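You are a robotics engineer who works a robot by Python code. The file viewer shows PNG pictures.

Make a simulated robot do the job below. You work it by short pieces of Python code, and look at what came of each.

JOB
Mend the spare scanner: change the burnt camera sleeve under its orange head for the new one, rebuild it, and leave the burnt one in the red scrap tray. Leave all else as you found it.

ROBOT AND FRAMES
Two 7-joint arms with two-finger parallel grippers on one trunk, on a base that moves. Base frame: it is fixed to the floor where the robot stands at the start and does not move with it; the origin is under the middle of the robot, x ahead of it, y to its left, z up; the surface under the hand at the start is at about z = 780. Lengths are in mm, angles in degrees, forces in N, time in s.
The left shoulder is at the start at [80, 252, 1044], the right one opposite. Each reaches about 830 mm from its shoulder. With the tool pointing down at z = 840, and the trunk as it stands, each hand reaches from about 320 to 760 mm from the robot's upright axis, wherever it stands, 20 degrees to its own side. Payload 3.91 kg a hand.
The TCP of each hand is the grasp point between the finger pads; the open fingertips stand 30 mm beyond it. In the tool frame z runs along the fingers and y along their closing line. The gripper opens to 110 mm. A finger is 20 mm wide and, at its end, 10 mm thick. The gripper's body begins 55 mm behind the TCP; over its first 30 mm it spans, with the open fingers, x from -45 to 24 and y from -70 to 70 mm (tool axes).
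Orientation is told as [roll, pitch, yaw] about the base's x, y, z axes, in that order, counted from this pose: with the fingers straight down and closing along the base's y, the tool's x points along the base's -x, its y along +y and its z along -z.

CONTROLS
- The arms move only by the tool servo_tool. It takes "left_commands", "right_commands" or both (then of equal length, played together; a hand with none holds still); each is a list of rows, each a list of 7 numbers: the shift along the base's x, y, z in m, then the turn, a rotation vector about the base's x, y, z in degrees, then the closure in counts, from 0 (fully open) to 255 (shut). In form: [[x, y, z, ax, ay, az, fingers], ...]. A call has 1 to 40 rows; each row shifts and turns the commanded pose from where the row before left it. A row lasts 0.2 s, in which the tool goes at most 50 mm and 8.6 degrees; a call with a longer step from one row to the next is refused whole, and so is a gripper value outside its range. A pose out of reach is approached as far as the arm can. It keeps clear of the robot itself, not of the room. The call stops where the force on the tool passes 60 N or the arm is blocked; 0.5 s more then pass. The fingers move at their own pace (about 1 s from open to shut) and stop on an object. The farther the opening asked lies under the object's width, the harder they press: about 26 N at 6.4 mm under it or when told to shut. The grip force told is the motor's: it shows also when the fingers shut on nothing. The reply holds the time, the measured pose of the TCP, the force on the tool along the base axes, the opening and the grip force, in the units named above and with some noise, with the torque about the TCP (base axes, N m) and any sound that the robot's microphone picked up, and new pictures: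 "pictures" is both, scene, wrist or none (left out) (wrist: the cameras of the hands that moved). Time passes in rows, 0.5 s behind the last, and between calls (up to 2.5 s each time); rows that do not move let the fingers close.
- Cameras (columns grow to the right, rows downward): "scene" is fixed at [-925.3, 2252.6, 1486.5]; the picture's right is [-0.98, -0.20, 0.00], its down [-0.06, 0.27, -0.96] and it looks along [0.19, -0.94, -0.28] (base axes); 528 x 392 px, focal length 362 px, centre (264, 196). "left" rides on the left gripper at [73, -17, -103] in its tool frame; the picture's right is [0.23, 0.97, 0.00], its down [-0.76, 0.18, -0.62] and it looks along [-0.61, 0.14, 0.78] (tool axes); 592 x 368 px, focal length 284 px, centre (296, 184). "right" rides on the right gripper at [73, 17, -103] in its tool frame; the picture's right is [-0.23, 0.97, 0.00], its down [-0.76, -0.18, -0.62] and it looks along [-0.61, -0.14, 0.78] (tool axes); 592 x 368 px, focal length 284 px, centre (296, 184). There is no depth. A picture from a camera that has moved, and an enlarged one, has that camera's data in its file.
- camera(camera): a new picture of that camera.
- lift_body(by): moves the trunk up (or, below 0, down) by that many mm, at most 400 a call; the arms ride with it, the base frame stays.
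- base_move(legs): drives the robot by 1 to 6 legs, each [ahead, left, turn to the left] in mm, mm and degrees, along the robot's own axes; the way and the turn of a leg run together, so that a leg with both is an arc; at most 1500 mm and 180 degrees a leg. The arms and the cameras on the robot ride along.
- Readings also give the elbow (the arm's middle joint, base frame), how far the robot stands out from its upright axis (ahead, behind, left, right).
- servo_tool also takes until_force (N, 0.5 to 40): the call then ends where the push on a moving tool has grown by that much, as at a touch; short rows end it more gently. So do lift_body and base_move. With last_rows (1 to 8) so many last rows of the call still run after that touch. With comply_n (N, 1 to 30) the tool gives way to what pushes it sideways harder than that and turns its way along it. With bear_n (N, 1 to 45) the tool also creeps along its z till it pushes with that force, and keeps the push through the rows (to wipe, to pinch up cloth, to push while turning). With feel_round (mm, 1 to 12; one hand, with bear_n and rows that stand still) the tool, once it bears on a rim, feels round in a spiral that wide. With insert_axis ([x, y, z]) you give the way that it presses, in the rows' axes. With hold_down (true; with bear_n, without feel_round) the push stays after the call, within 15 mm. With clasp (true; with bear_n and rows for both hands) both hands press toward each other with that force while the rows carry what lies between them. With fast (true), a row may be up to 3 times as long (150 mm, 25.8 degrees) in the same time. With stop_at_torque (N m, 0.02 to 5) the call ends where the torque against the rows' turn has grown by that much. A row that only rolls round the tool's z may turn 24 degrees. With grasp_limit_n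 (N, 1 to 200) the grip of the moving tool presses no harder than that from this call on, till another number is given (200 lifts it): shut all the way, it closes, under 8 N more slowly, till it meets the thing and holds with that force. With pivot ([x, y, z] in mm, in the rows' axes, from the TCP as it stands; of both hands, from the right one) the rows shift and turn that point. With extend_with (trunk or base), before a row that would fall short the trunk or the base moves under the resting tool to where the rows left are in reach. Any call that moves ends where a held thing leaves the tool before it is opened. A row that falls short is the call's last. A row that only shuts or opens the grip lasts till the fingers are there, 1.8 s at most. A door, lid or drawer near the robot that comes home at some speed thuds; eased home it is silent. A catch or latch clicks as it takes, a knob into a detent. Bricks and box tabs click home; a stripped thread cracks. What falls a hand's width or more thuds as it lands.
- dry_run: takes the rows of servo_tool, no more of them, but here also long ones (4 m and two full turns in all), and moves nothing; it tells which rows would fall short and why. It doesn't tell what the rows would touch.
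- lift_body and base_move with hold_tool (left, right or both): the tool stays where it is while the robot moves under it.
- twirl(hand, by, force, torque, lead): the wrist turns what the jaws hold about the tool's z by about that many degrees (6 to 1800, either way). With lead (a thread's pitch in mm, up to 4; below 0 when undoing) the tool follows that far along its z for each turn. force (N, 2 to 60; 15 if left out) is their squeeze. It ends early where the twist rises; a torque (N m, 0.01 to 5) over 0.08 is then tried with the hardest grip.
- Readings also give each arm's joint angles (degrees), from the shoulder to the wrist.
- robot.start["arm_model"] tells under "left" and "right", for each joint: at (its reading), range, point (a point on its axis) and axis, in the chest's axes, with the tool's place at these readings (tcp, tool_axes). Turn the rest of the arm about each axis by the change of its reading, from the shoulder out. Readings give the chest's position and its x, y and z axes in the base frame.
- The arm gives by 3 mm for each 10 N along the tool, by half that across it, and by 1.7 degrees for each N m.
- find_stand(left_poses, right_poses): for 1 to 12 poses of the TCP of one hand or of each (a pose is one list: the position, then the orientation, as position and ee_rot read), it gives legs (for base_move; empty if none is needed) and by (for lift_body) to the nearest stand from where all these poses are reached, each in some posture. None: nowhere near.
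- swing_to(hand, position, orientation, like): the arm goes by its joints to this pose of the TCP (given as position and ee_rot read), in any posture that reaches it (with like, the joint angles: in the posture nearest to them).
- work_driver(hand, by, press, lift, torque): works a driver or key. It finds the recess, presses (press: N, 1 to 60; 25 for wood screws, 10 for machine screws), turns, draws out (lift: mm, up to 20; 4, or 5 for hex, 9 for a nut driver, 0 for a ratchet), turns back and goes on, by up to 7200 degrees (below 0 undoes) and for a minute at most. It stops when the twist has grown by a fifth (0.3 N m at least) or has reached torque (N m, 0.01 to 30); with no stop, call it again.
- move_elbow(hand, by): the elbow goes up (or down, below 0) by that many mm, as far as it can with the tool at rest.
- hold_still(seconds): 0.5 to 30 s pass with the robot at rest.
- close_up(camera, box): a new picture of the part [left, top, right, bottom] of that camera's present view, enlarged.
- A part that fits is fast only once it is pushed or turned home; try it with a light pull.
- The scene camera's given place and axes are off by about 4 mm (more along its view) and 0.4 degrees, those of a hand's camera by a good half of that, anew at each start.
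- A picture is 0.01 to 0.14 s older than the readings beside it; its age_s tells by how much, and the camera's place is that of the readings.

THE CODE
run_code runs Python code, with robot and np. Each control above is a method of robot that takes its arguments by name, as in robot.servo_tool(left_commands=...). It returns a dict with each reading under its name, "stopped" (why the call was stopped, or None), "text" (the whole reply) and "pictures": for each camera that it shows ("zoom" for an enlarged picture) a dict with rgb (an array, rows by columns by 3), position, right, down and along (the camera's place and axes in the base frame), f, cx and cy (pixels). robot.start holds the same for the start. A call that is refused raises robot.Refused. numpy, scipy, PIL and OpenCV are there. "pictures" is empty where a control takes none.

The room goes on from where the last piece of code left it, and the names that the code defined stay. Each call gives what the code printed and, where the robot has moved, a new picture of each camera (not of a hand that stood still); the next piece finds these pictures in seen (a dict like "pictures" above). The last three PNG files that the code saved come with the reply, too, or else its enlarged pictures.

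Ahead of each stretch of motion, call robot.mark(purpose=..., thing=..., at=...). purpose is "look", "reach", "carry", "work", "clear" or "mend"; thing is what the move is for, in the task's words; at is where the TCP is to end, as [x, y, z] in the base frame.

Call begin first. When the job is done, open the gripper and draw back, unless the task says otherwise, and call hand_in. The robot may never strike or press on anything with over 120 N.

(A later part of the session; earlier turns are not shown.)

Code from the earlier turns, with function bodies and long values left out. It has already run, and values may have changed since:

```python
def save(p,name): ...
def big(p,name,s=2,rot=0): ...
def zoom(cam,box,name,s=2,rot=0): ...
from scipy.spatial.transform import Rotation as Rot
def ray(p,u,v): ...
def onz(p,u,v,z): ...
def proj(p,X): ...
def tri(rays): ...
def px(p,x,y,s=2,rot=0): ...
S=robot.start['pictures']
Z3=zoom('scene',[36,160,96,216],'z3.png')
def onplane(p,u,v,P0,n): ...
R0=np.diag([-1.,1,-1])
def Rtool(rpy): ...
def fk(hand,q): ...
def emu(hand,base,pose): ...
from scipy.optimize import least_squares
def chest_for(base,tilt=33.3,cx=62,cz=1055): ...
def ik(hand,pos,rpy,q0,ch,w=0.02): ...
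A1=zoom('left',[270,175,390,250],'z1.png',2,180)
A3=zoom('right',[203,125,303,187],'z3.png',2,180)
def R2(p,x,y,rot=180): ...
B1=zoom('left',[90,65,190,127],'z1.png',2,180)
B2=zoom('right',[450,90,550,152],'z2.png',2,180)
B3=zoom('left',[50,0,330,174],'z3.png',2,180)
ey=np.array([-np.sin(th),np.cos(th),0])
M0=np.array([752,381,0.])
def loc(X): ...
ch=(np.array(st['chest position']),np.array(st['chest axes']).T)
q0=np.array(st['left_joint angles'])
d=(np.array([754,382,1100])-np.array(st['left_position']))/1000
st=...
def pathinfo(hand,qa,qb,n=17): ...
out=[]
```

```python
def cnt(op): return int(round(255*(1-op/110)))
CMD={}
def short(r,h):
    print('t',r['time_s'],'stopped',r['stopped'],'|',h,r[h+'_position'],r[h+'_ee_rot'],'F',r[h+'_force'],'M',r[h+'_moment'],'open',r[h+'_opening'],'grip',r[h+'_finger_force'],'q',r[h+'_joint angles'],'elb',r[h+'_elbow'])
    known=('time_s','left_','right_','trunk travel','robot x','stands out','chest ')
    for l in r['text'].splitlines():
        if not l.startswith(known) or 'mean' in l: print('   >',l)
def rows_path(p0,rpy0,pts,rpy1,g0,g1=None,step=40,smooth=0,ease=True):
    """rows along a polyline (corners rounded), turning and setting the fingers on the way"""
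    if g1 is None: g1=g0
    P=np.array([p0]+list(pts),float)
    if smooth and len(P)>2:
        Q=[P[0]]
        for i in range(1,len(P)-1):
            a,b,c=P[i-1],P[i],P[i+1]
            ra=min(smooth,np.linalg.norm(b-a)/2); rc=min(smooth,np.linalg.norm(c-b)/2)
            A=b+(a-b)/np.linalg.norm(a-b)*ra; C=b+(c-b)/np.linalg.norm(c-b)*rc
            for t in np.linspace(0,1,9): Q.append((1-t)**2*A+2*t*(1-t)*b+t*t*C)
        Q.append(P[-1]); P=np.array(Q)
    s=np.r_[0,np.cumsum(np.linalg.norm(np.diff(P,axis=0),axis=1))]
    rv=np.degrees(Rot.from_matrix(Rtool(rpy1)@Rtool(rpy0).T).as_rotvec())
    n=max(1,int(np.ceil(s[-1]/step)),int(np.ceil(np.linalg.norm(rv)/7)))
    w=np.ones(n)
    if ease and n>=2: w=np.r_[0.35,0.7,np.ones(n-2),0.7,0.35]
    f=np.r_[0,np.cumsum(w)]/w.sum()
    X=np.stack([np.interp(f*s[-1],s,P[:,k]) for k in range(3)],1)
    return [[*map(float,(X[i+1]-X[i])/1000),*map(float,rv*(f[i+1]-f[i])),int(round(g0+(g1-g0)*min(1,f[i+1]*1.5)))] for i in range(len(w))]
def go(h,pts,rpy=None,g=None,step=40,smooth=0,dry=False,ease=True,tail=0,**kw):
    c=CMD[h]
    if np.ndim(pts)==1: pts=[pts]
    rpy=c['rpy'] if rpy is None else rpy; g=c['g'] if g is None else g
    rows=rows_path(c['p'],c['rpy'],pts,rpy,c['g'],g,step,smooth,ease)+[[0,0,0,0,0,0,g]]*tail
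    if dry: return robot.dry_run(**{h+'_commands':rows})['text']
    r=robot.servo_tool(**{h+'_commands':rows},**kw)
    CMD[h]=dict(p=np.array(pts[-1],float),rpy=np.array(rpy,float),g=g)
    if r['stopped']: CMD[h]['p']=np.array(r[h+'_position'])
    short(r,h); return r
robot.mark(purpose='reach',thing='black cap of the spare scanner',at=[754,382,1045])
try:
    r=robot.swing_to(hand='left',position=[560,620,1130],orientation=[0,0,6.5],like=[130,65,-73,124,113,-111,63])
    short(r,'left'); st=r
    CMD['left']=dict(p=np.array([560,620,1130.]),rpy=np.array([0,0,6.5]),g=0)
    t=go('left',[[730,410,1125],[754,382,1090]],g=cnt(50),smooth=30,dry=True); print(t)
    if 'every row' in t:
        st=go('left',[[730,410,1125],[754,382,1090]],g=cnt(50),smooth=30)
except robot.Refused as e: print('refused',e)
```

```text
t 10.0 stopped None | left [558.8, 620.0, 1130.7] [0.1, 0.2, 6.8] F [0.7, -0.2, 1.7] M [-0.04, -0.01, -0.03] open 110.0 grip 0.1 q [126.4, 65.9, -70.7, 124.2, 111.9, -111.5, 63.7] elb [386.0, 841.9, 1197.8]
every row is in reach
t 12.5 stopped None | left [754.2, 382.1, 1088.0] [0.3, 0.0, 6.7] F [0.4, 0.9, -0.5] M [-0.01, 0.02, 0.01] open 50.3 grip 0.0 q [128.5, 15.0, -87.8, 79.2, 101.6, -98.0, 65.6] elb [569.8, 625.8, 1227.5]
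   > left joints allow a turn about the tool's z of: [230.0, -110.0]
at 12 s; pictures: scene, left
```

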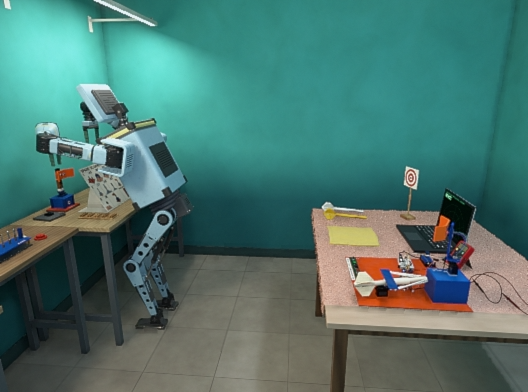

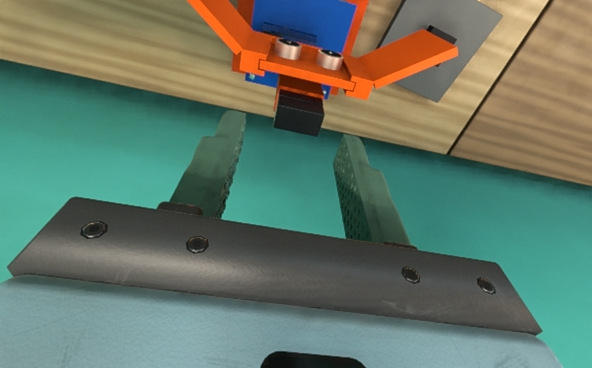

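```python
C1=zoom('left',[200,60,390,178],'z1.png',2,180)
C2=zoom('right',[432,70,592,170],'z2.png',2,180)
C3=zoom('scene',[26,140,96,192],'z3.png',2)
print(st['text'])
```

```text
time_s: 12.5
left_position: [754.2, 382.1, 1088.0]
left_ee_rot: [0.3, 0.0, 6.7]
left_force: [0.4, 0.9, -0.5]
left_moment: [-0.01, 0.02, 0.01]
left_opening: 50.3
left_finger_force: 0.0
left_joint angles: [128.5, 15.0, -87.8, 79.2, 101.6, -98.0, 65.6]
left_elbow: [569.8, 625.8, 1227.5]
right_position: [644.9, 163.3, 1206.0]
right_ee_rot: [0.1, 0.0, 6.3]
right_force: [-0.9, -0.4, -0.4]
right_moment: [0.0, 0.01, -0.01]
right_opening: 110.0
right_finger_force: 0.2
right_joint angles: [133.7, 35.4, -68.5, 106.7, -63.9, 115.1, -99.9]
right_elbow: [604.4, -106.6, 1254.1]
left joints allow a turn about the tool's z of: [230.0, -110.0]
trunk travel left (down, up): [-416.0, 99.0]
robot x, y, heading: [228.8, 278.8, 6.1]
stands out: [583.0, 284.0, 375.0, 495.0]
chest position: [271.1, 281.5, 1162.4]
chest axes: [[0.8995, 0.0989, -0.4255], [-0.1093, 0.994, 0.0001], [0.423, 0.0465, 0.9049]]
at 12 s; pictures: z1.png, z2.png, z3.png
```

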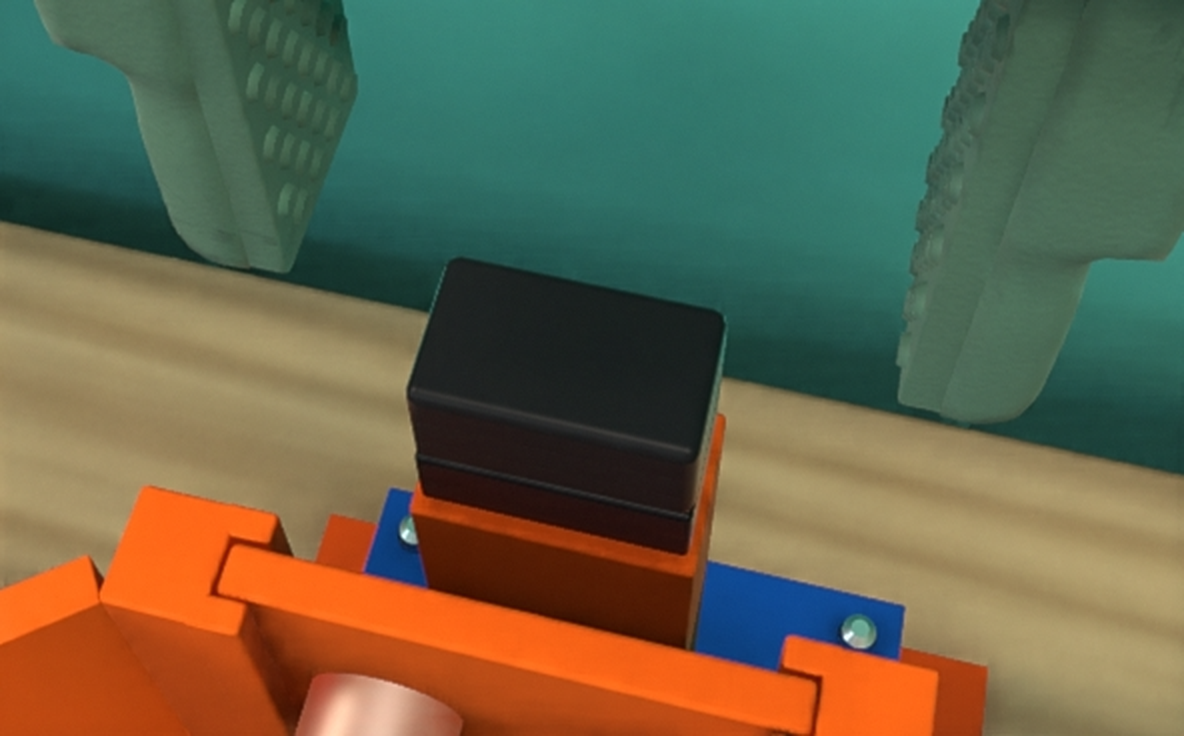

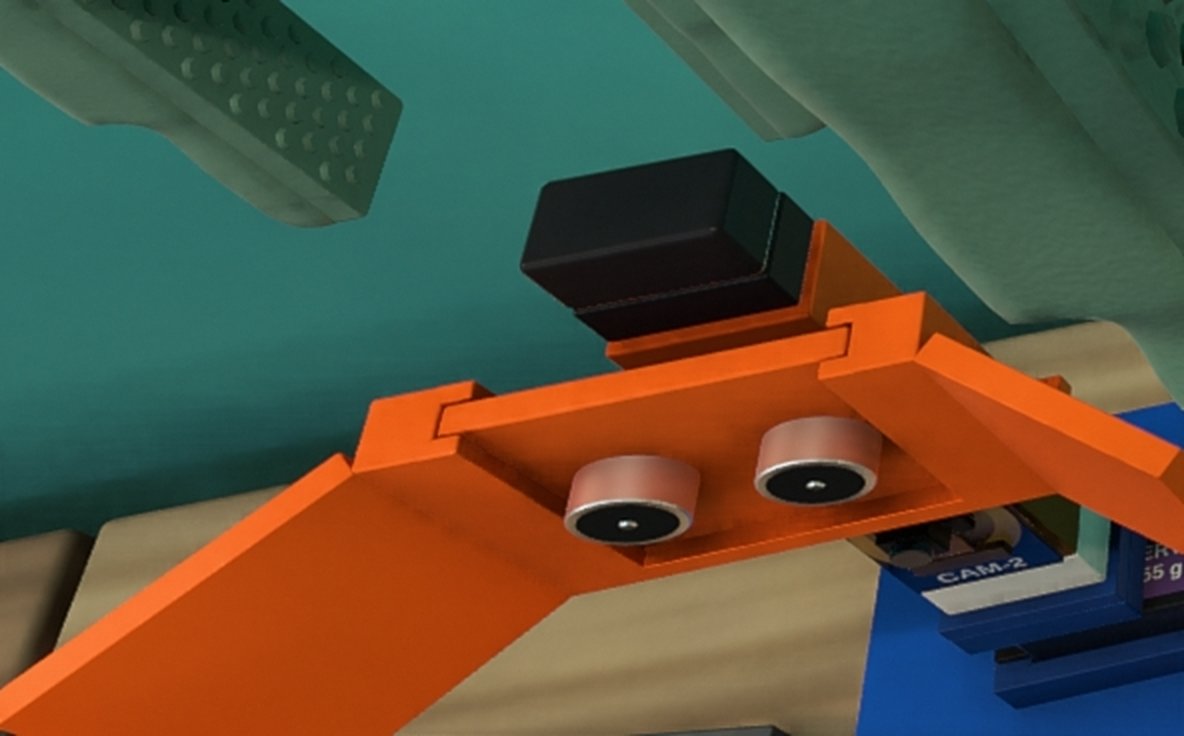

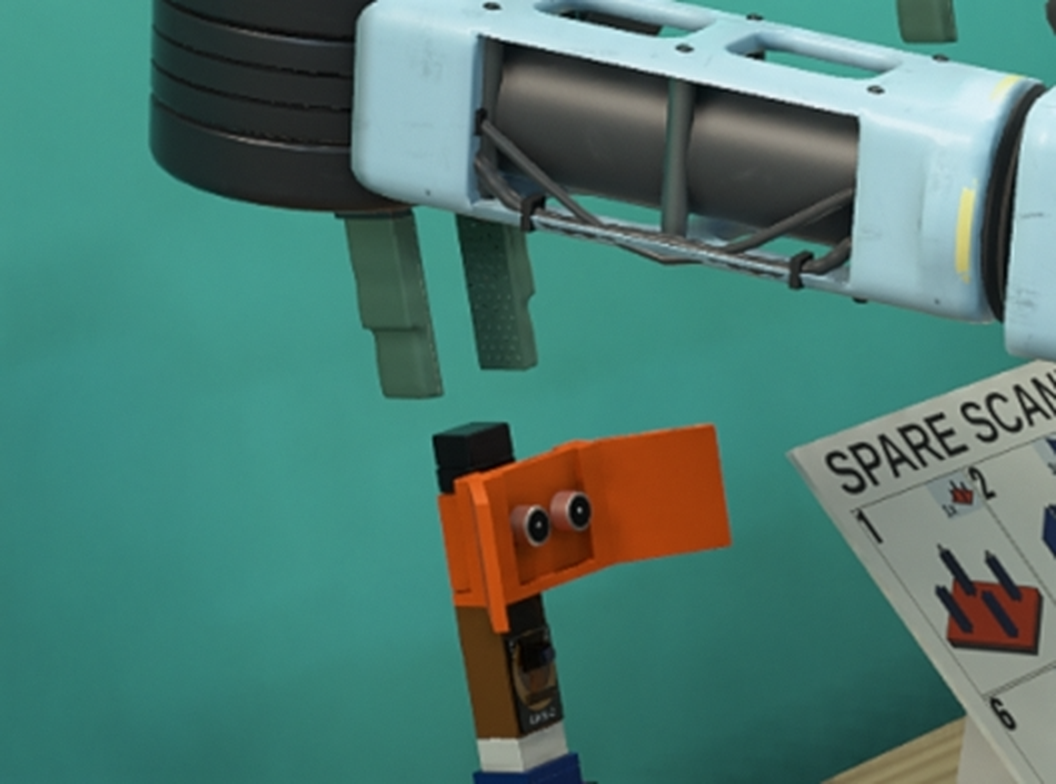

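```python
pairs=dict(fLfront=((290,272),(366,217)),fLback=((357,85),(403,103)),fRfront=((899,403),(768,140)),capFL=((409,396),(522,266)),capFR=((696,459),(716,230)),capBR=((726,314),(735,149)),capBL=((451,257),(544,183)),
 postL_BL=((146,486),(372,400)),postR_BR=((938,672),(923,292)),postL_FL=((101,597),(353,472)),capbotFR=((688,555),(797,305)))
for n,(a,b) in pairs.items():
    X,e=tri([R2(C1,*a),R2(C2,*b)]); print(n,X,loc(X),e)
print('tcp',loc(st['left_position']))
print('L only postR_BR',loc(tri([R2(C1,938,672),R2(B1,1027,378)])[0]),'capFR',loc(tri([R2(C1,696,459),R2(B1,820,195)])[0]))
```

```text
fLfront [ 745.49  405.87 1051.38] [  -3.65   25.44 1051.38] [0.87, 0.87]
fLback [ 766.08  409.2  1050.23] [  17.18   26.42 1050.23] [0.47, 0.47]
fRfront [ 750.74  352.52 1052.85] [  -4.48  -28.16 1052.85] [0.85, 0.85]
capFL [ 745.64  395.75 1033.84] [  -4.65   15.37 1033.84] [1.3, 1.3]
capFR [ 748.07  368.35 1034.91] [  -5.34  -12.12 1034.91] [0.97, 0.97]
capBR [ 763.17  370.24 1034.17] [   9.88  -11.95 1034.17] [0.67, 0.67]
capBL [ 760.91  398.11 1032.97] [  10.79   15.99 1032.97] [0.99, 0.99]
postL_BL [ 732.7   419.13 1022.4 ] [ -14.86   40.07 1022.4 ] [1.31, 1.31]
postR_BR [ 740.89  342.36 1023.21] [ -15.42  -37.14 1023.21] [0.92, 0.92]
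postL_FL [ 721.77  418.09 1021.63] [ -25.84   40.27 1021.63] [1.34, 1.34]
capbotFR [ 747.52  367.95 1012.24] [  -5.93  -12.46 1012.24] [0.95, 0.95]
tcp [   2.31    0.84 1088.  ]
L only postR_BR [ -17.09  -36.21 1026.5 ] capFR [  -7.   -11.7 1037.8]
at 12 s; pictures: none, as the robot has not moved
```

```python
for n,(x,y,yy) in dict(fL_outer_back=(388,397,35),fL_outer_front=(430,398,35),fL_in_front=(442,394,25),fR_in_back=(481,369,-25),fR_in_front=(527,370,-25),capBL=(433,435,14.4),capFL=(467,436,14.4),capFR=(510,424,-13.6)).items():
    print(n,loc(onplane(C3,x/2,y/2,M0+ey*yy,ey)))
Rt=Rtool(st['left_ee_rot']); pt=np.array(st['left_position'])
print('cam in tool',Rt.T@(C1['position']-pt),Rt.T@C1['along'])
def show(p,X,rot=180):
    uv=proj(p,X); h,w=p['rgb'].shape[:2]
    return (2*(np.array([w,h])-uv) if rot else 2*uv).round(0)
for n,t in dict(fLfront=(10,25.15,30),fLback=(-10,25.15,30),fRfront=(10,-25.15,30)).items():
    X=pt+Rt@np.array(t); print(n,show(C1,X),show(C2,X),show(C3,X,0))
D1=zoom('right',[150,130,250,192],'z1.png',2,180)
D2=zoom('right',[370,90,470,152],'z2.png',2,180)
D3=zoom('left',[210,90,370,189],'z3.png',2,180)
Rr=Rtool(st['right_ee_rot']); pr=np.array(st['right_position'])
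for n,t in dict(fLfront=(10,55,30),fLback=(-10,55,30),fRfront=(10,-55,30),fRback=(-10,-55,30)).items():
    X=pr+Rr@np.array(t); print(n,show(D1,X),show(D2,X))
```

```text
fL_outer_back [   7.19   35.   1054.76]
fL_outer_front [ -10.48   35.   1054.67]
fL_in_front [  -8.67   25.   1054.25]
fR_in_back [   8.37  -25.   1054.31]
fR_in_front [ -11.47  -25.   1054.24]
capBL [   5.59   14.4  1035.08]
capFL [  -8.86   14.4  1034.94]
capFR [  -8.38  -13.6  1034.07]
cam in tool [  74.92  -17.55 -102.49] [-0.61  0.14  0.78]
fLfront [263. 266.] [314. 225.] [436. 385.]
fLback [337.  75.] [357. 104.] [389. 384.]
fRfront [859. 392.] [713. 151.] [515. 362.]
fLfront [-1822.  1095.] [783. 621.]
fLback [-1822.   670.] [783. 197.]
fRfront [663. 561.] [3268.   87.]
fRback [481. 216.] [3086. -257.]
at 12 s; pictures: z1.png, z2.png, z3.png
```

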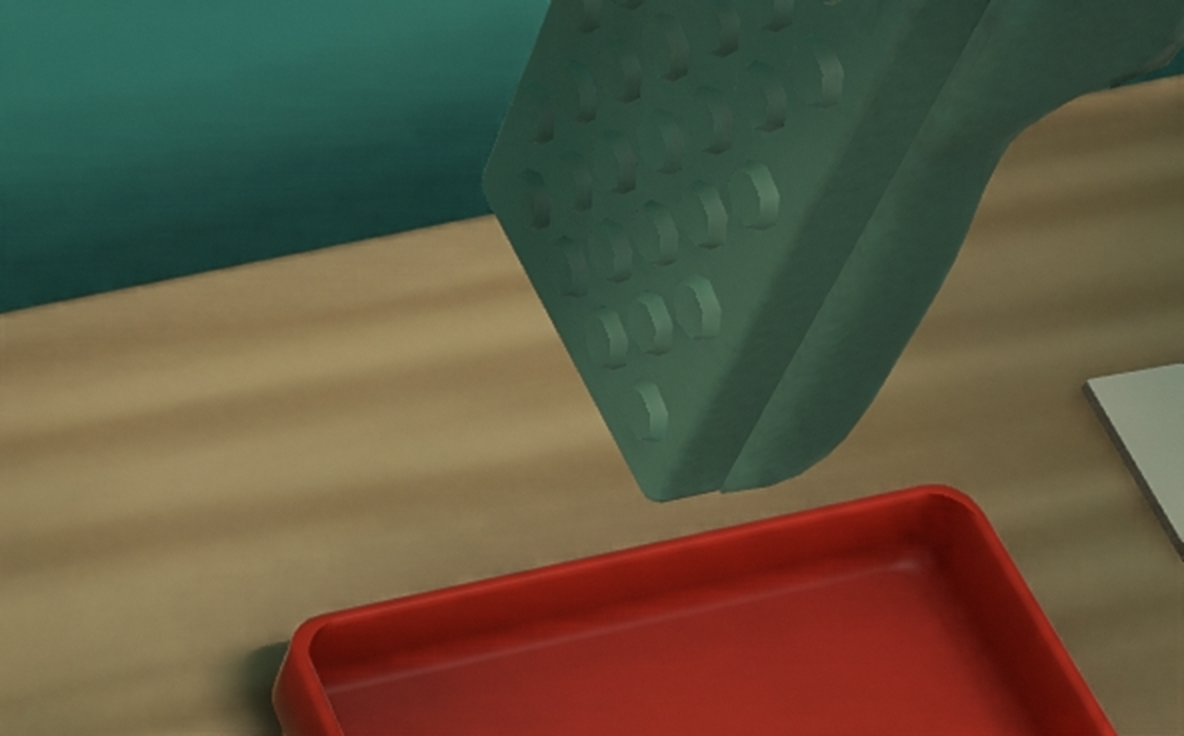

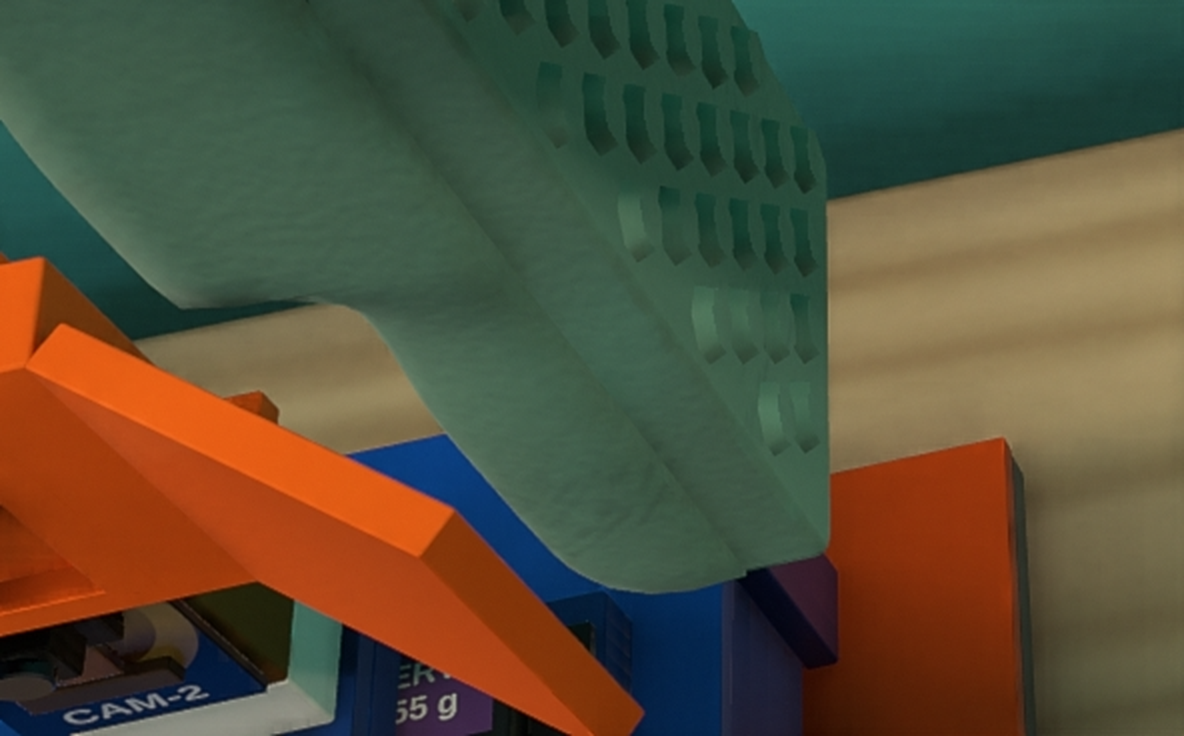

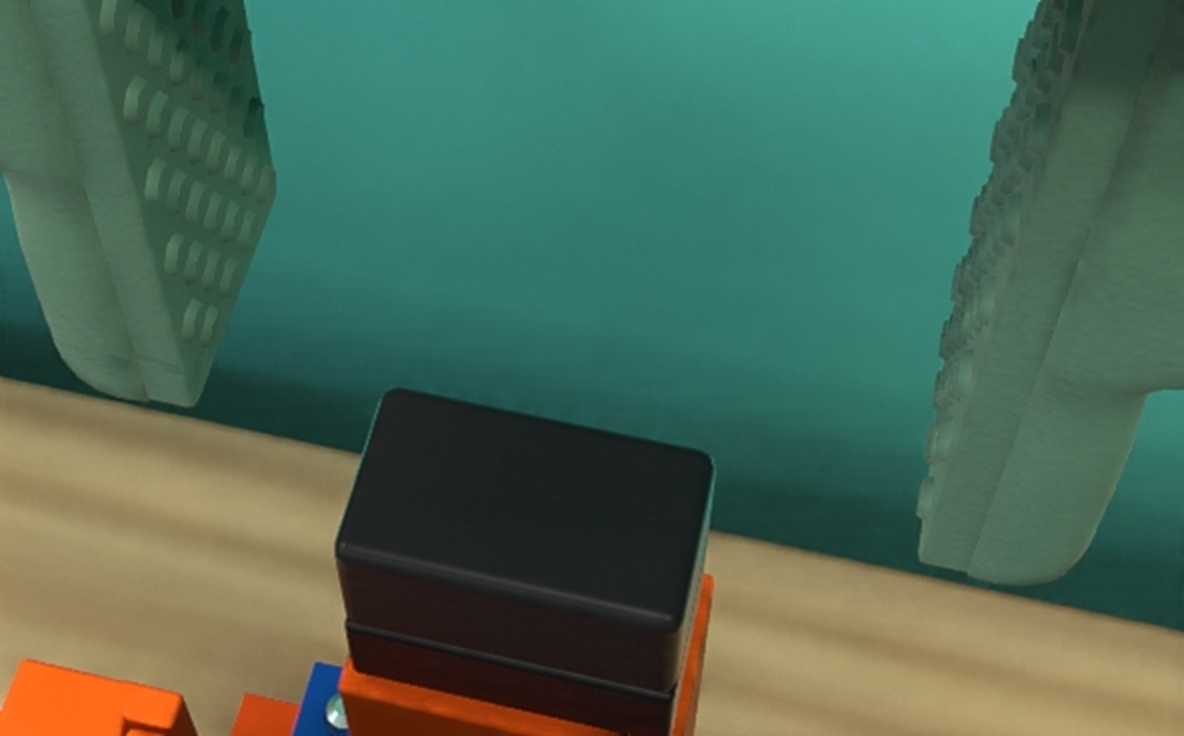

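```python
for i in range(4):
    r=robot.camera(camera='left'); p=r['pictures']['left']; print(p['position'],p['along'].round(4).tolist(),r.get('left_position'),r.get('time_s'))
print(r['text'])
print(C1['position'],D3['position'],C2['position'],D1['position'],B2['position'])
NOM={}
for h,sg in (('left',1),('right',-1)):
    # nominal camera axes in the tool frame, from the start picture
    Rt0=Rtool(robot.start[h+'_ee_rot']); p=S[h]
    A=Rt0.T@np.stack([p['right'],p['down'],p['along']],1); print(h,A.T.round(4).tolist(),Rt0.T@(p['position']-robot.start[h+'_position']))
for h,pp,ss in (('left',seen['left'],st),('right',C2,st)):
    Rt0=Rtool(ss[h+'_ee_rot']); p=pp
    A=Rt0.T@np.stack([p['right'],p['down'],p['along']],1); print(h,A.T.round(4).tolist(),Rt0.T@(p['position']-ss[h+'_position']))
```

```text
[ 681.9  355.4 1190.4] [0.5861, 0.2131, -0.7818] None None
[ 681.9  355.4 1190.4] [0.5861, 0.2131, -0.7818] None None
[ 681.9  355.4 1190.4] [0.5861, 0.2131, -0.7818] None None
[ 681.9  355.4 1190.4] [0.5861, 0.2131, -0.7818] None None
taken
[ 681.9  355.4 1190.4] [ 681.9  355.4 1190.4] [ 569.5  171.8 1309.1] [ 569.5  171.8 1309.1] [ 569.2  170.5 1308.8]
left [[0.2273, 0.9738, 0.0025], [-0.7619, 0.1794, -0.6225], [-0.6065, 0.1395, 0.7826]] [  73.05  -16.09 -103.36]
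right [[-0.2289, 0.9735, -0.0014], [-0.7589, -0.1793, -0.626], [-0.6098, -0.1422, 0.7797]] [  73.67   16.63 -101.8 ]
left [[0.225, 0.9744, 0.0012], [-0.7623, 0.1768, -0.6227], [-0.607, 0.1392, 0.7825]] [  74.92  -17.55 -102.49]
right [[-0.2294, 0.9733, 0.0025], [-0.7624, -0.1781, -0.6221], [-0.6051, -0.1446, 0.7828]] [  74.01   16.9  -103.07]
at 12 s; pictures: none, as the robot has not moved
```

```python
def orth(A):
    U,_,Vt=np.linalg.svd(A); return U@Vt
AL=orth(np.array([[0.2275,0.9738,0],[-0.7615,0.1779,-0.6233],[-0.607,0.1418,0.782]]).T)
AR=orth(np.array([[-0.2275,0.9738,0],[-0.7615,-0.1779,-0.6233],[-0.607,-0.1418,0.782]]).T)
NOM={'left':(AL,np.array([73.4,-17.1,-102.8])),'right':(AR,np.array([73.4,17.1,-102.8]))}
def toolpose(p,h):
    C=orth(np.stack([p['right'],p['down'],p['along']],1)); R=C@NOM[h][0].T
    return np.array(p['position'])-R@NOM[h][1], R
def rpy_of(R): return Rot.from_matrix(R@R0.T).as_euler('xyz',degrees=True)
CAL={'left':np.zeros(6),'right':np.zeros(6),'scene':np.zeros(6)}
def fixcam(p,h,c=None):
    c=CAL[h] if c is None else c
    R=np.eye(3) if h=='scene' else toolpose(p,h)[1]
    dR=Rot.from_rotvec(R@np.radians(c[3:])).as_matrix()
    q=dict(p); q['position']=p['position']+R@c[:3]
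    for k in ('right','down','along'): q[k]=dR@p[k]
    return q
for n,p,h in (('start',S['left'],'left'),('A1',A1,'left'),('B1',B1,'left'),('C1',C1,'left'),('start',S['right'],'right'),('A3',A3,'right'),('B2',B2,'right'),('C2',C2,'right')):
    t,R=toolpose(p,h); print(n,h,t,rpy_of(R))
OBS=[] # (pic,cam,name,(x,y))
def add(p,h,**k):
    for n,xy in k.items(): OBS.append((p,h,n,xy))
add(A1,'left',eyeL=(513,159),eyeR=(648,170),screwL=(528,370),screwR=(855,398))
add(B1,'left',eyeL=(443,490),eyeR=(698,545),capFL=(561,142),capFR=(820,195),capBR=(802,72),capbotFL=(470,236),capbotFR=(727,288),postR_FR=(1043,481),postR_BR=(1027,378),postR_BL=(890,351),postL_FR=(417,352))
add(B2,'right',eyeL=(508,627),eyeR=(810,563),capFL=(337,212),capFR=(655,152),capBR=(681,21),capBL=(373,77),capbotFL=(478,333),capbotFR=(783,272),postR_FR=(970,362),postR_BR=(986,252),postR_BL=(832,281),postL_FR=(233,511),postL_BL=(98,428),postL_FL=(67,543))
add(C1,'left',capFL=(409,396),capFR=(693,456),capBR=(726,314),capBL=(451,257),postL_BL=(146,486),postR_BR=(938,672),postL_FL=(101,597),capbotFR=(688,555),capbotFL=(422,493),postR_BL=(786,634),postL_FR=(237,634),screwR=(858,631))
add(C2,'right',capFL=(522,266),capFR=(716,230),capBR=(735,149),capBL=(544,183),postL_BL=(372,400),postR_BR=(923,292),postL_FL=(353,472),capbotFR=(797,305),eyeL=(627,524),eyeR=(816,485))
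add(C3,'scene',capBL=(433,435),capFL=(467,436),capFR=(510,424),eyeL=(539,525),eyeR=(578,511))
add(Z3,'scene',eyeL=(467,207),eyeR=(504,194),screwL=(319,529))
add(B3,'left',screwL=(546,308))
FIX=[]
def addf(p,h,ref,rh,t,xy):
    tp,R=toolpose(ref,rh); FIX.append((p,h,tp,R,np.array(t,float),xy))
addf(C1,'left',C1,'left',(10,25.1,30),(290,272));addf(C1,'left',C1,'left',(-10,25.1,30),(357,85));addf(C1,'left',C1,'left',(10,-25.1,30),(899,403))
addf(B1,'left',B1,'left',(10,-55,30),(63,315));addf(B3,'left',B3,'left',(-10,-55,30),(614,168))
addf(C2,'right',C1,'left',(10,25.1,30),(366,217));addf(C2,'right',C1,'left',(-10,25.1,30),(403,103));addf(C2,'right',C1,'left',(10,-25.1,30),(768,140))
addf(D1,'right',D1,'right',(10,-55,30),(650,503));addf(D1,'right',D1,'right',(-10,-55,30),(481,182));addf(D2,'right',D2,'right',(10,55,30),(829,553));addf(D2,'right',D2,'right',(-10,55,30),(827,160))
addf(C3,'scene',C1,'left',(10,25.1,30),(442,394));addf(C3,'scene',C1,'left',(-10,-25.1,30),(481,369))
names=sorted({o[2] for o in OBS})
X0=np.array([tri([R2(p,*xy,rot=0 if h=='scene' else 180) for p,h,n,xy in OBS if n==m])[0] for m in names])
def res(v):
    cal=dict(left=v[:6],right=v[6:12],scene=v[12:18]); fo=v[18:21]; X=v[21:].reshape(-1,3); out=[]
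    for p,h,n,xy in OBS:
        q=fixcam(p,h,cal[h]); out+=list((proj(q,X[names.index(n)])-px(p,*xy,2,0 if h=='scene' else 180))/1.5)
    for p,h,tp,R,t,xy in FIX:
        q=fixcam(p,h,cal[h]); tt=t+np.sign(t)*fo; out+=list((proj(q,tp+R@tt)-px(p,*xy,2,0 if h=='scene' else 180))/1.5)
    return np.r_[out,v[:6]/([2.4]*3+[.24]*3),v[6:12]/([2.4]*3+[.24]*3),v[12:18]/([6]*3+[.4]*3),fo/0.7]
s=least_squares(res,np.r_[np.zeros(21),X0.ravel()])
print(s.x[:6],s.x[6:12],s.x[12:18],s.x[18:21]); print(s.fun.round(1))
for n,X in zip(names,s.x[21:].reshape(-1,3)): print(n,X,loc(X))
```

```text
start left [ 400.8   234.61 1163.77] [-0.05 -0.07  0.09]
A1 left [ 402.7   233.98 1271.29] [-0.18  0.28  0.01]
B1 left [ 601.35  552.14 1273.02] [-0.1  -0.04  6.34]
C1 left [ 752.77  381.15 1087.63] [0.22 0.03 6.55]
start right [ 402.29 -159.12 1096.27] [ 0.03 -0.22  0.02]
A3 right [ 402.54 -159.1  1204.13] [0.03 0.21 0.03]
B2 right [ 643.95  161.66 1205.93] [0.03 0.05 6.34]
C2 right [ 644.11  162.65 1206.16] [-0.02  0.12  6.19]
[ 2.16  1.25 -1.98 -0.2   0.13 -0.01] [ 5.07  0.32 -4.17 -0.34  0.19  0.04] [-1.26  1.08  0.54 -0.07 -0.01  0.04] [-0.24  1.12  0.52]
[ 0.7  0.6  0.7  0.6  0.2  0.2  0.3 -0.1 -0.1 -0.   0.1  0.2  0.2 -0.6 -0.1 -0.3 -0.3 -0.4  0.   0.3 -0.4 -0.   0.1 -0.4 -0.4 -0.5 -0.   0.3  0.2
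  0.1 -0.1  0.  -0.3 -0.1 -0.  -0.3  0.4 -0.4 -0.3 -0.  -0.1 -0.3  0.1 -0.1 -0.  -0.5  0.   0.3  0.1 -0.2  0.1 -0.4  0.2 -0.  -0.1  0.2 -0.1  0.2
 -0.7  0.8 -0.1  0.4  0.8  0.2 -0.3  0.1  0.1 -0.1  0.5  0.5  0.2 -0.1  0.6  0.4 -0.2 -0.2 -0.2  0.  -0.4 -0.2 -0.2  0.   0.5 -0.4 -0.6  0.1 -0.
  0.6  0.4  0.   0.  -0.3 -0.6  0.3  0.  -0.2 -0.4  0.3 -0.2 -0.1  0.   0.2 -0.6 -0.1 -0.3 -0.3 -0.9 -0.2 -0.   0.1  0.7  0.1  0.4  0.2  0.8  0.2
 -0.2  0.3 -0.4 -0.4  0.4 -0.5 -0.4 -1.6 -0.5 -0.   0.1  0.1  0.3  0.8  0.6  0.6  0.   0.9  0.6  0.1 -0.2 -0.3  0.1 -0.2 -0.1  0.3  0.2  0.2  0.4
 -0.1 -0.2 -0.2  0.9  0.5 -0.8 -0.8  0.6 -0.   2.1  0.1 -1.7 -1.4  0.8  0.2 -0.2  0.2  0.1 -0.2 -0.   0.1 -0.3  1.6  0.7]
capBL [ 755.47  398.79 1038.42] [   5.46   17.28 1038.42]
capBR [ 758.63  371.94 1038.1 ] [   5.56   -9.75 1038.1 ]
capFL [ 740.87  396.9  1038.45] [  -9.26   17.06 1038.45]
capFR [ 744.23  370.4  1037.78] [  -8.92   -9.65 1037.78]
capbotFL [ 740.25  397.46 1015.47] [  -9.81   17.69 1015.47]
capbotFR [ 743.43  369.96 1015.29] [  -9.77  -10.   1015.29]
eyeL [ 715.78  394.37 1001.9 ] [ -34.47   17.38 1001.9 ]
eyeR [ 718.98  367.51 1001.66] [ -34.34   -9.67 1001.66]
postL_BL [ 728.21  420.58 1026.37] [ -19.16   42.02 1026.37]
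postL_FL [ 717.53  419.85 1025.12] [ -29.85   42.51 1025.12]
postL_FR [ 718.71  406.   1025.37] [ -30.24   28.61 1025.37]
postR_BL [ 735.69  358.18 1025.62] [ -18.79  -20.83 1025.62]
postR_BR [ 737.08  344.45 1025.69] [ -18.97  -34.63 1025.69]
postR_FR [ 725.97  343.43 1025.14] [ -30.11  -34.38 1025.14]
screwL [785.67 430.63 862.17] [ 39.07  45.5  862.17]
screwR [796.13 347.64 860.58] [ 40.07 -38.14 860.58]
at 12 s; pictures: none, as the robot has not moved
```

```python
CAL=dict(left=s.x[:6].copy(),right=s.x[6:12].copy(),scene=s.x[12:18].copy()); FO=s.x[18:21].copy()
PTS={n:X for n,X in zip(names,s.x[21:].reshape(-1,3))}
robot.mark(purpose='reach',thing='black cap of the spare scanner',at=[750.5,385,1051])
st=go('left',[750.5,385,1051.7],step=20)
E1=zoom('left',[220,95,370,188],'z1.png',2,180)
E2=zoom('right',[450,90,560,158],'z2.png',2,180)
E3=zoom('scene',[26,155,96,207],'z3.png',2)
print(toolpose(E1,'left')[0],rpy_of(toolpose(E1,'left')[1]),E2['position'])
```

```text
t 13.8 stopped None | left [751.3, 384.9, 1051.3] [0.3, 0.0, 6.7] F [0.0, -0.5, -0.2] M [0.0, -0.01, 0.0] open 50.3 grip 0.1 q [125.1, 16.6, -89.0, 82.6, 98.9, -95.1, 66.9] elb [572.7, 634.5, 1210.7]
   > left joints allow a turn about the tool's z of: [240.0, -110.0]
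[ 750.51  385.27 1051.21] [0.06 0.   6.63] [ 569.6  171.8 1309.1]
at 14 s; pictures: scene, left, z1.png, z2.png, z3.png
```

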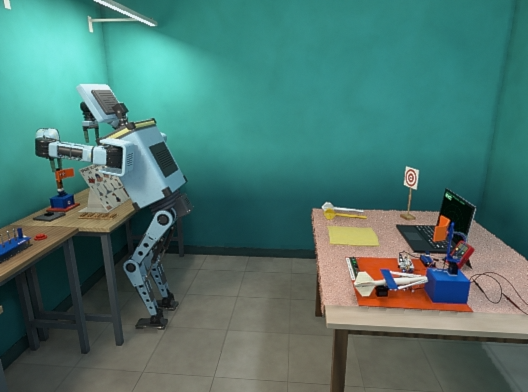

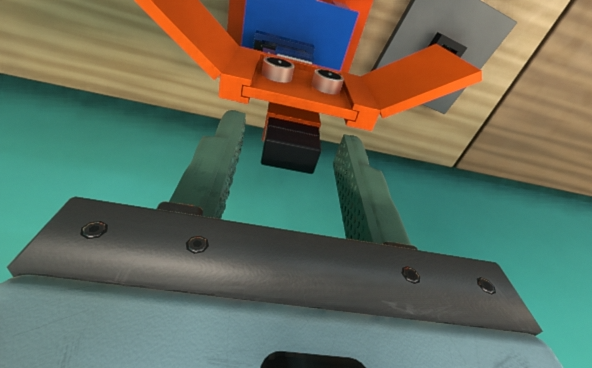

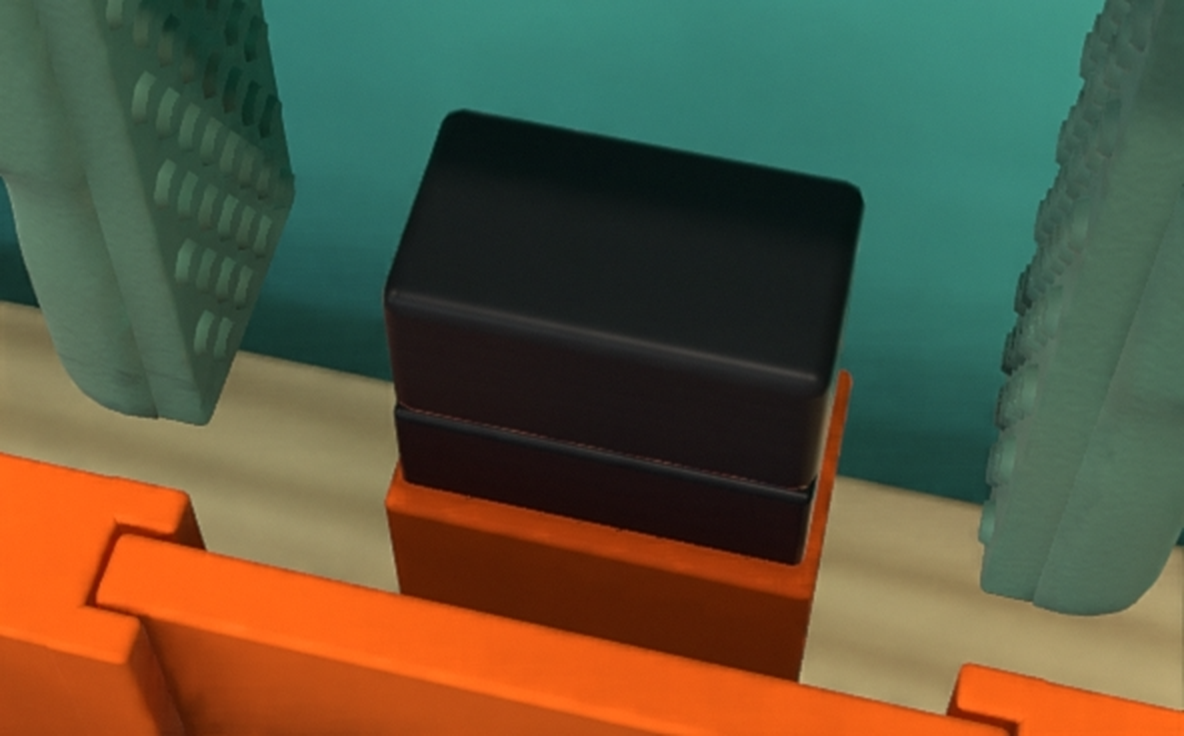

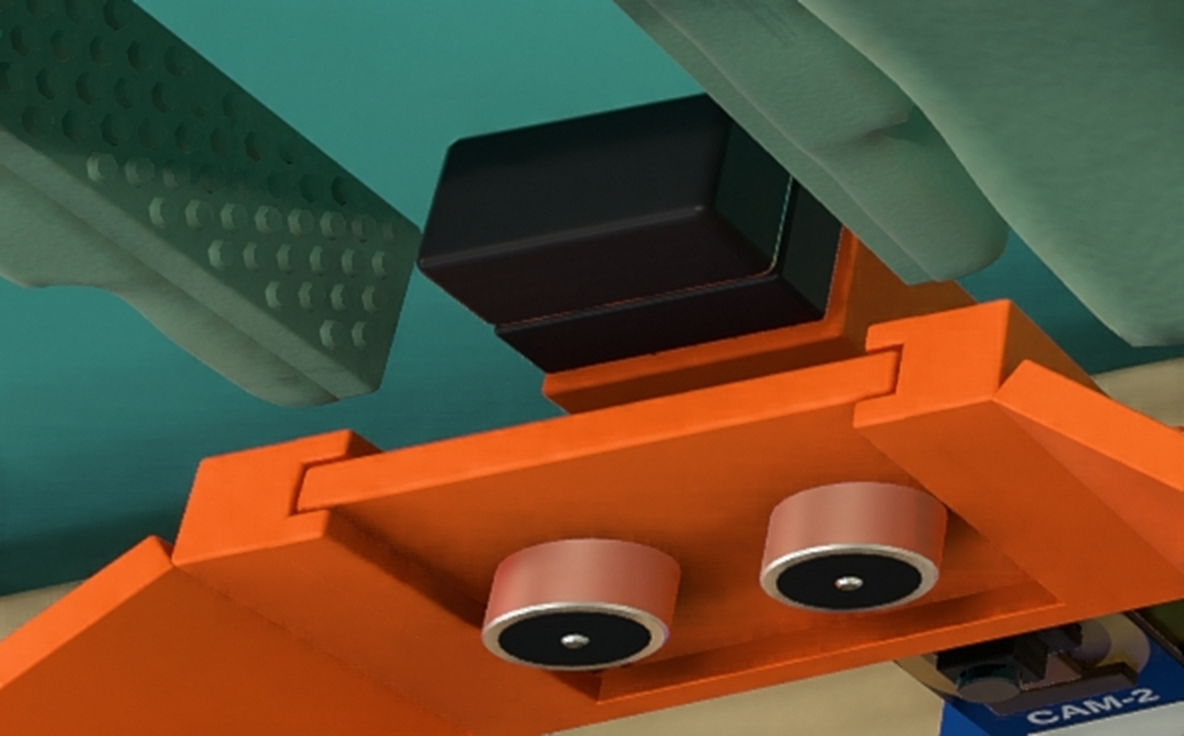

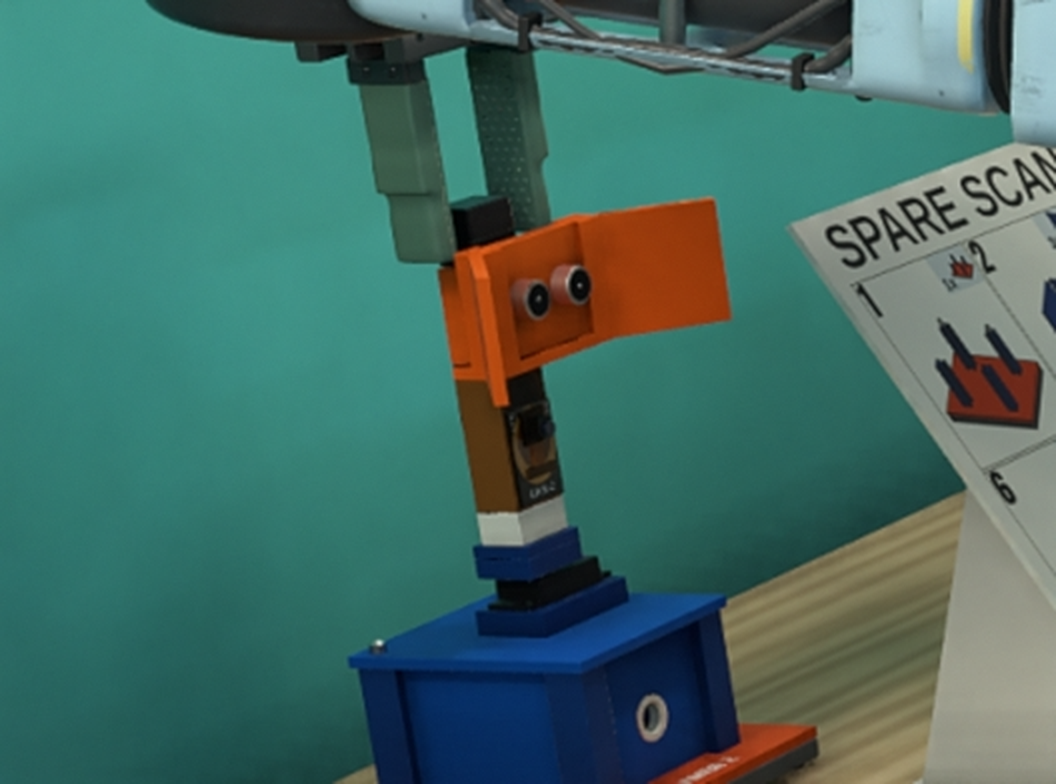

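```python
def RC(p,h,x,y): return R2(fixcam(p,h),x,y,rot=0 if h=='scene' else 180)
def stereo(pl,pr,pairs,ref=None):
    out={}
    for n,(a,b) in pairs.items():
        X,e=tri([RC(pl,'left',*a),RC(pr,'right',*b)]); out[n]=X
        print(n,X,loc(X),e, '' if ref is None else ref[1].T@(X-ref[0]))
    return out
o=stereo(E1,E2,dict(fLfront=((208,424),(378,390)),fLback=((295,186),(420,232)),fRfront=((981,592),(908,285)),capFL=((387,295),(420,263)),capFR=((818,382),(704,209)),capBL=((451,110),(452,143)),capbotFL=((405,482),(547,372)),capbotFR=((803,565),(824,317)),postR_BL=((962,663),(870,326)),postL_BR=((186,492),(350,430)),postL_FR=((128,664),(325,533))),toolpose(E1,'left'))
```

```text
fLfront [ 737.88  410.45 1020.31] [ -10.69   30.86 1020.31] [0.22, 0.22] [ 9.64 26.44 30.93]
fLback [ 757.17  412.82 1020.53] [   8.74   31.03 1020.53] [0.58, 0.58] [-9.79 26.57 30.71]
fRfront [ 743.25  358.26 1021.01] [ -11.27  -21.61 1021.01] [0.23, 0.23] [ 10.34 -26.02  30.17]
capFL [ 742.11  397.69 1037.21] [  -7.94   17.71 1037.21] [0.23, 0.23] [ 6.92 13.3  14.02]
capFR [ 744.95  370.9  1037.4 ] [  -8.15   -9.24 1037.4 ] [0.32, 0.32] [  7.19 -13.65  13.8 ]
capBL [ 756.04  399.   1037.88] [   6.05   17.43 1037.88] [0.34, 0.34] [-7.08 12.99 13.34]
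capbotFL [ 740.79  397.51 1015.14] [  -9.27   17.68 1015.14] [0.13, 0.13] [ 8.24 13.25 36.08]
capbotFR [ 743.89  369.88 1015.31] [  -9.32  -10.13 1015.31] [0.25, 0.25] [  8.35 -14.56  35.89]
postR_BL [ 736.36  358.34 1025.04] [ -18.1   -20.74 1025.04] [0.25, 0.25] [ 17.16 -25.14  26.15]
postL_BR [ 730.99  408.05 1024.69] [ -17.81   29.25 1024.69] [0.23, 0.23] [16.76 24.86 26.55]
postL_FR [ 719.44  406.21 1024.84] [ -29.5    28.74 1024.84] [0.12, 0.12] [28.45 24.37 26.4 ]
at 14 s; pictures: none, as the robot has not moved
```

```python
def grip(h,g,n=1,**kw):
    r=robot.servo_tool(**{h+'_commands':[[0,0,0,0,0,0,g]]*n},**kw); CMD[h]['g']=g; short(r,h); return r
r=robot.servo_tool(left_commands=[[0,-0.0005,-0.001,0,0,0,cnt(38)],[0,0,0,0,0,0,255],[0,0,0,0,0,0,255],[0,0,0,0,0,0,255]]); short(r,'left')
CMD['left']['p']+=[0,-0.5,-1]; CMD['left']['g']=255
CAPPOSE=CMD['left']['p'].copy()
F0=zoom('left',[220,95,370,188],'z0.png',2,180)
print(toolpose(F0,'left')[0])
robot.mark(purpose='work',thing='black cap of the spare scanner',at=list(CAPPOSE+[0,0,18]))
st=go('left',CAPPOSE+[0,0,7],step=1.5,until_force=14,tail=2)
F1=zoom('left',[220,95,370,188],'z1.png',2,180)
F2=zoom('right',[450,90,560,158],'z2.png',2,180)
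F3=zoom('scene',[26,160,96,212],'z3.png',2)
```

```text
t 15.0 stopped None | left [750.9, 384.3, 1051.3] [0.3, -0.1, 6.7] F [0.2, 0.3, 2.7] M [0.02, 0.0, 0.02] open 27.1 grip 25.3 q [125.1, 16.4, -88.9, 82.5, 98.8, -95.1, 66.9] elb [574.0, 634.9, 1210.4]
   > left_mean force: [0.49, 0.39, 1.73]
   > right_mean force: [-0.19, 0.06, -0.13]
   > left joints allow a turn about the tool's z of: [240.0, -110.0]
[ 750.57  385.01 1052.79]
t 17.0 stopped None | left [751.0, 383.9, 1059.5] [0.3, -0.1, 6.7] F [0.0, 0.8, -0.4] M [-0.02, -0.06, 0.0] open 27.1 grip 26.3 q [126.1, 16.4, -89.6, 82.4, 99.9, -94.9, 66.8] elb [571.6, 634.1, 1216.5]
   > left_mean force: [0.38, 0.28, 0.04]
   > right_mean force: [-0.65, -0.17, 0.07]
   > left joints allow a turn about the tool's z of: [240.0, -110.0]
   > heard: pop
at 17 s; pictures: scene, left, z1.png, z2.png, z3.png
```

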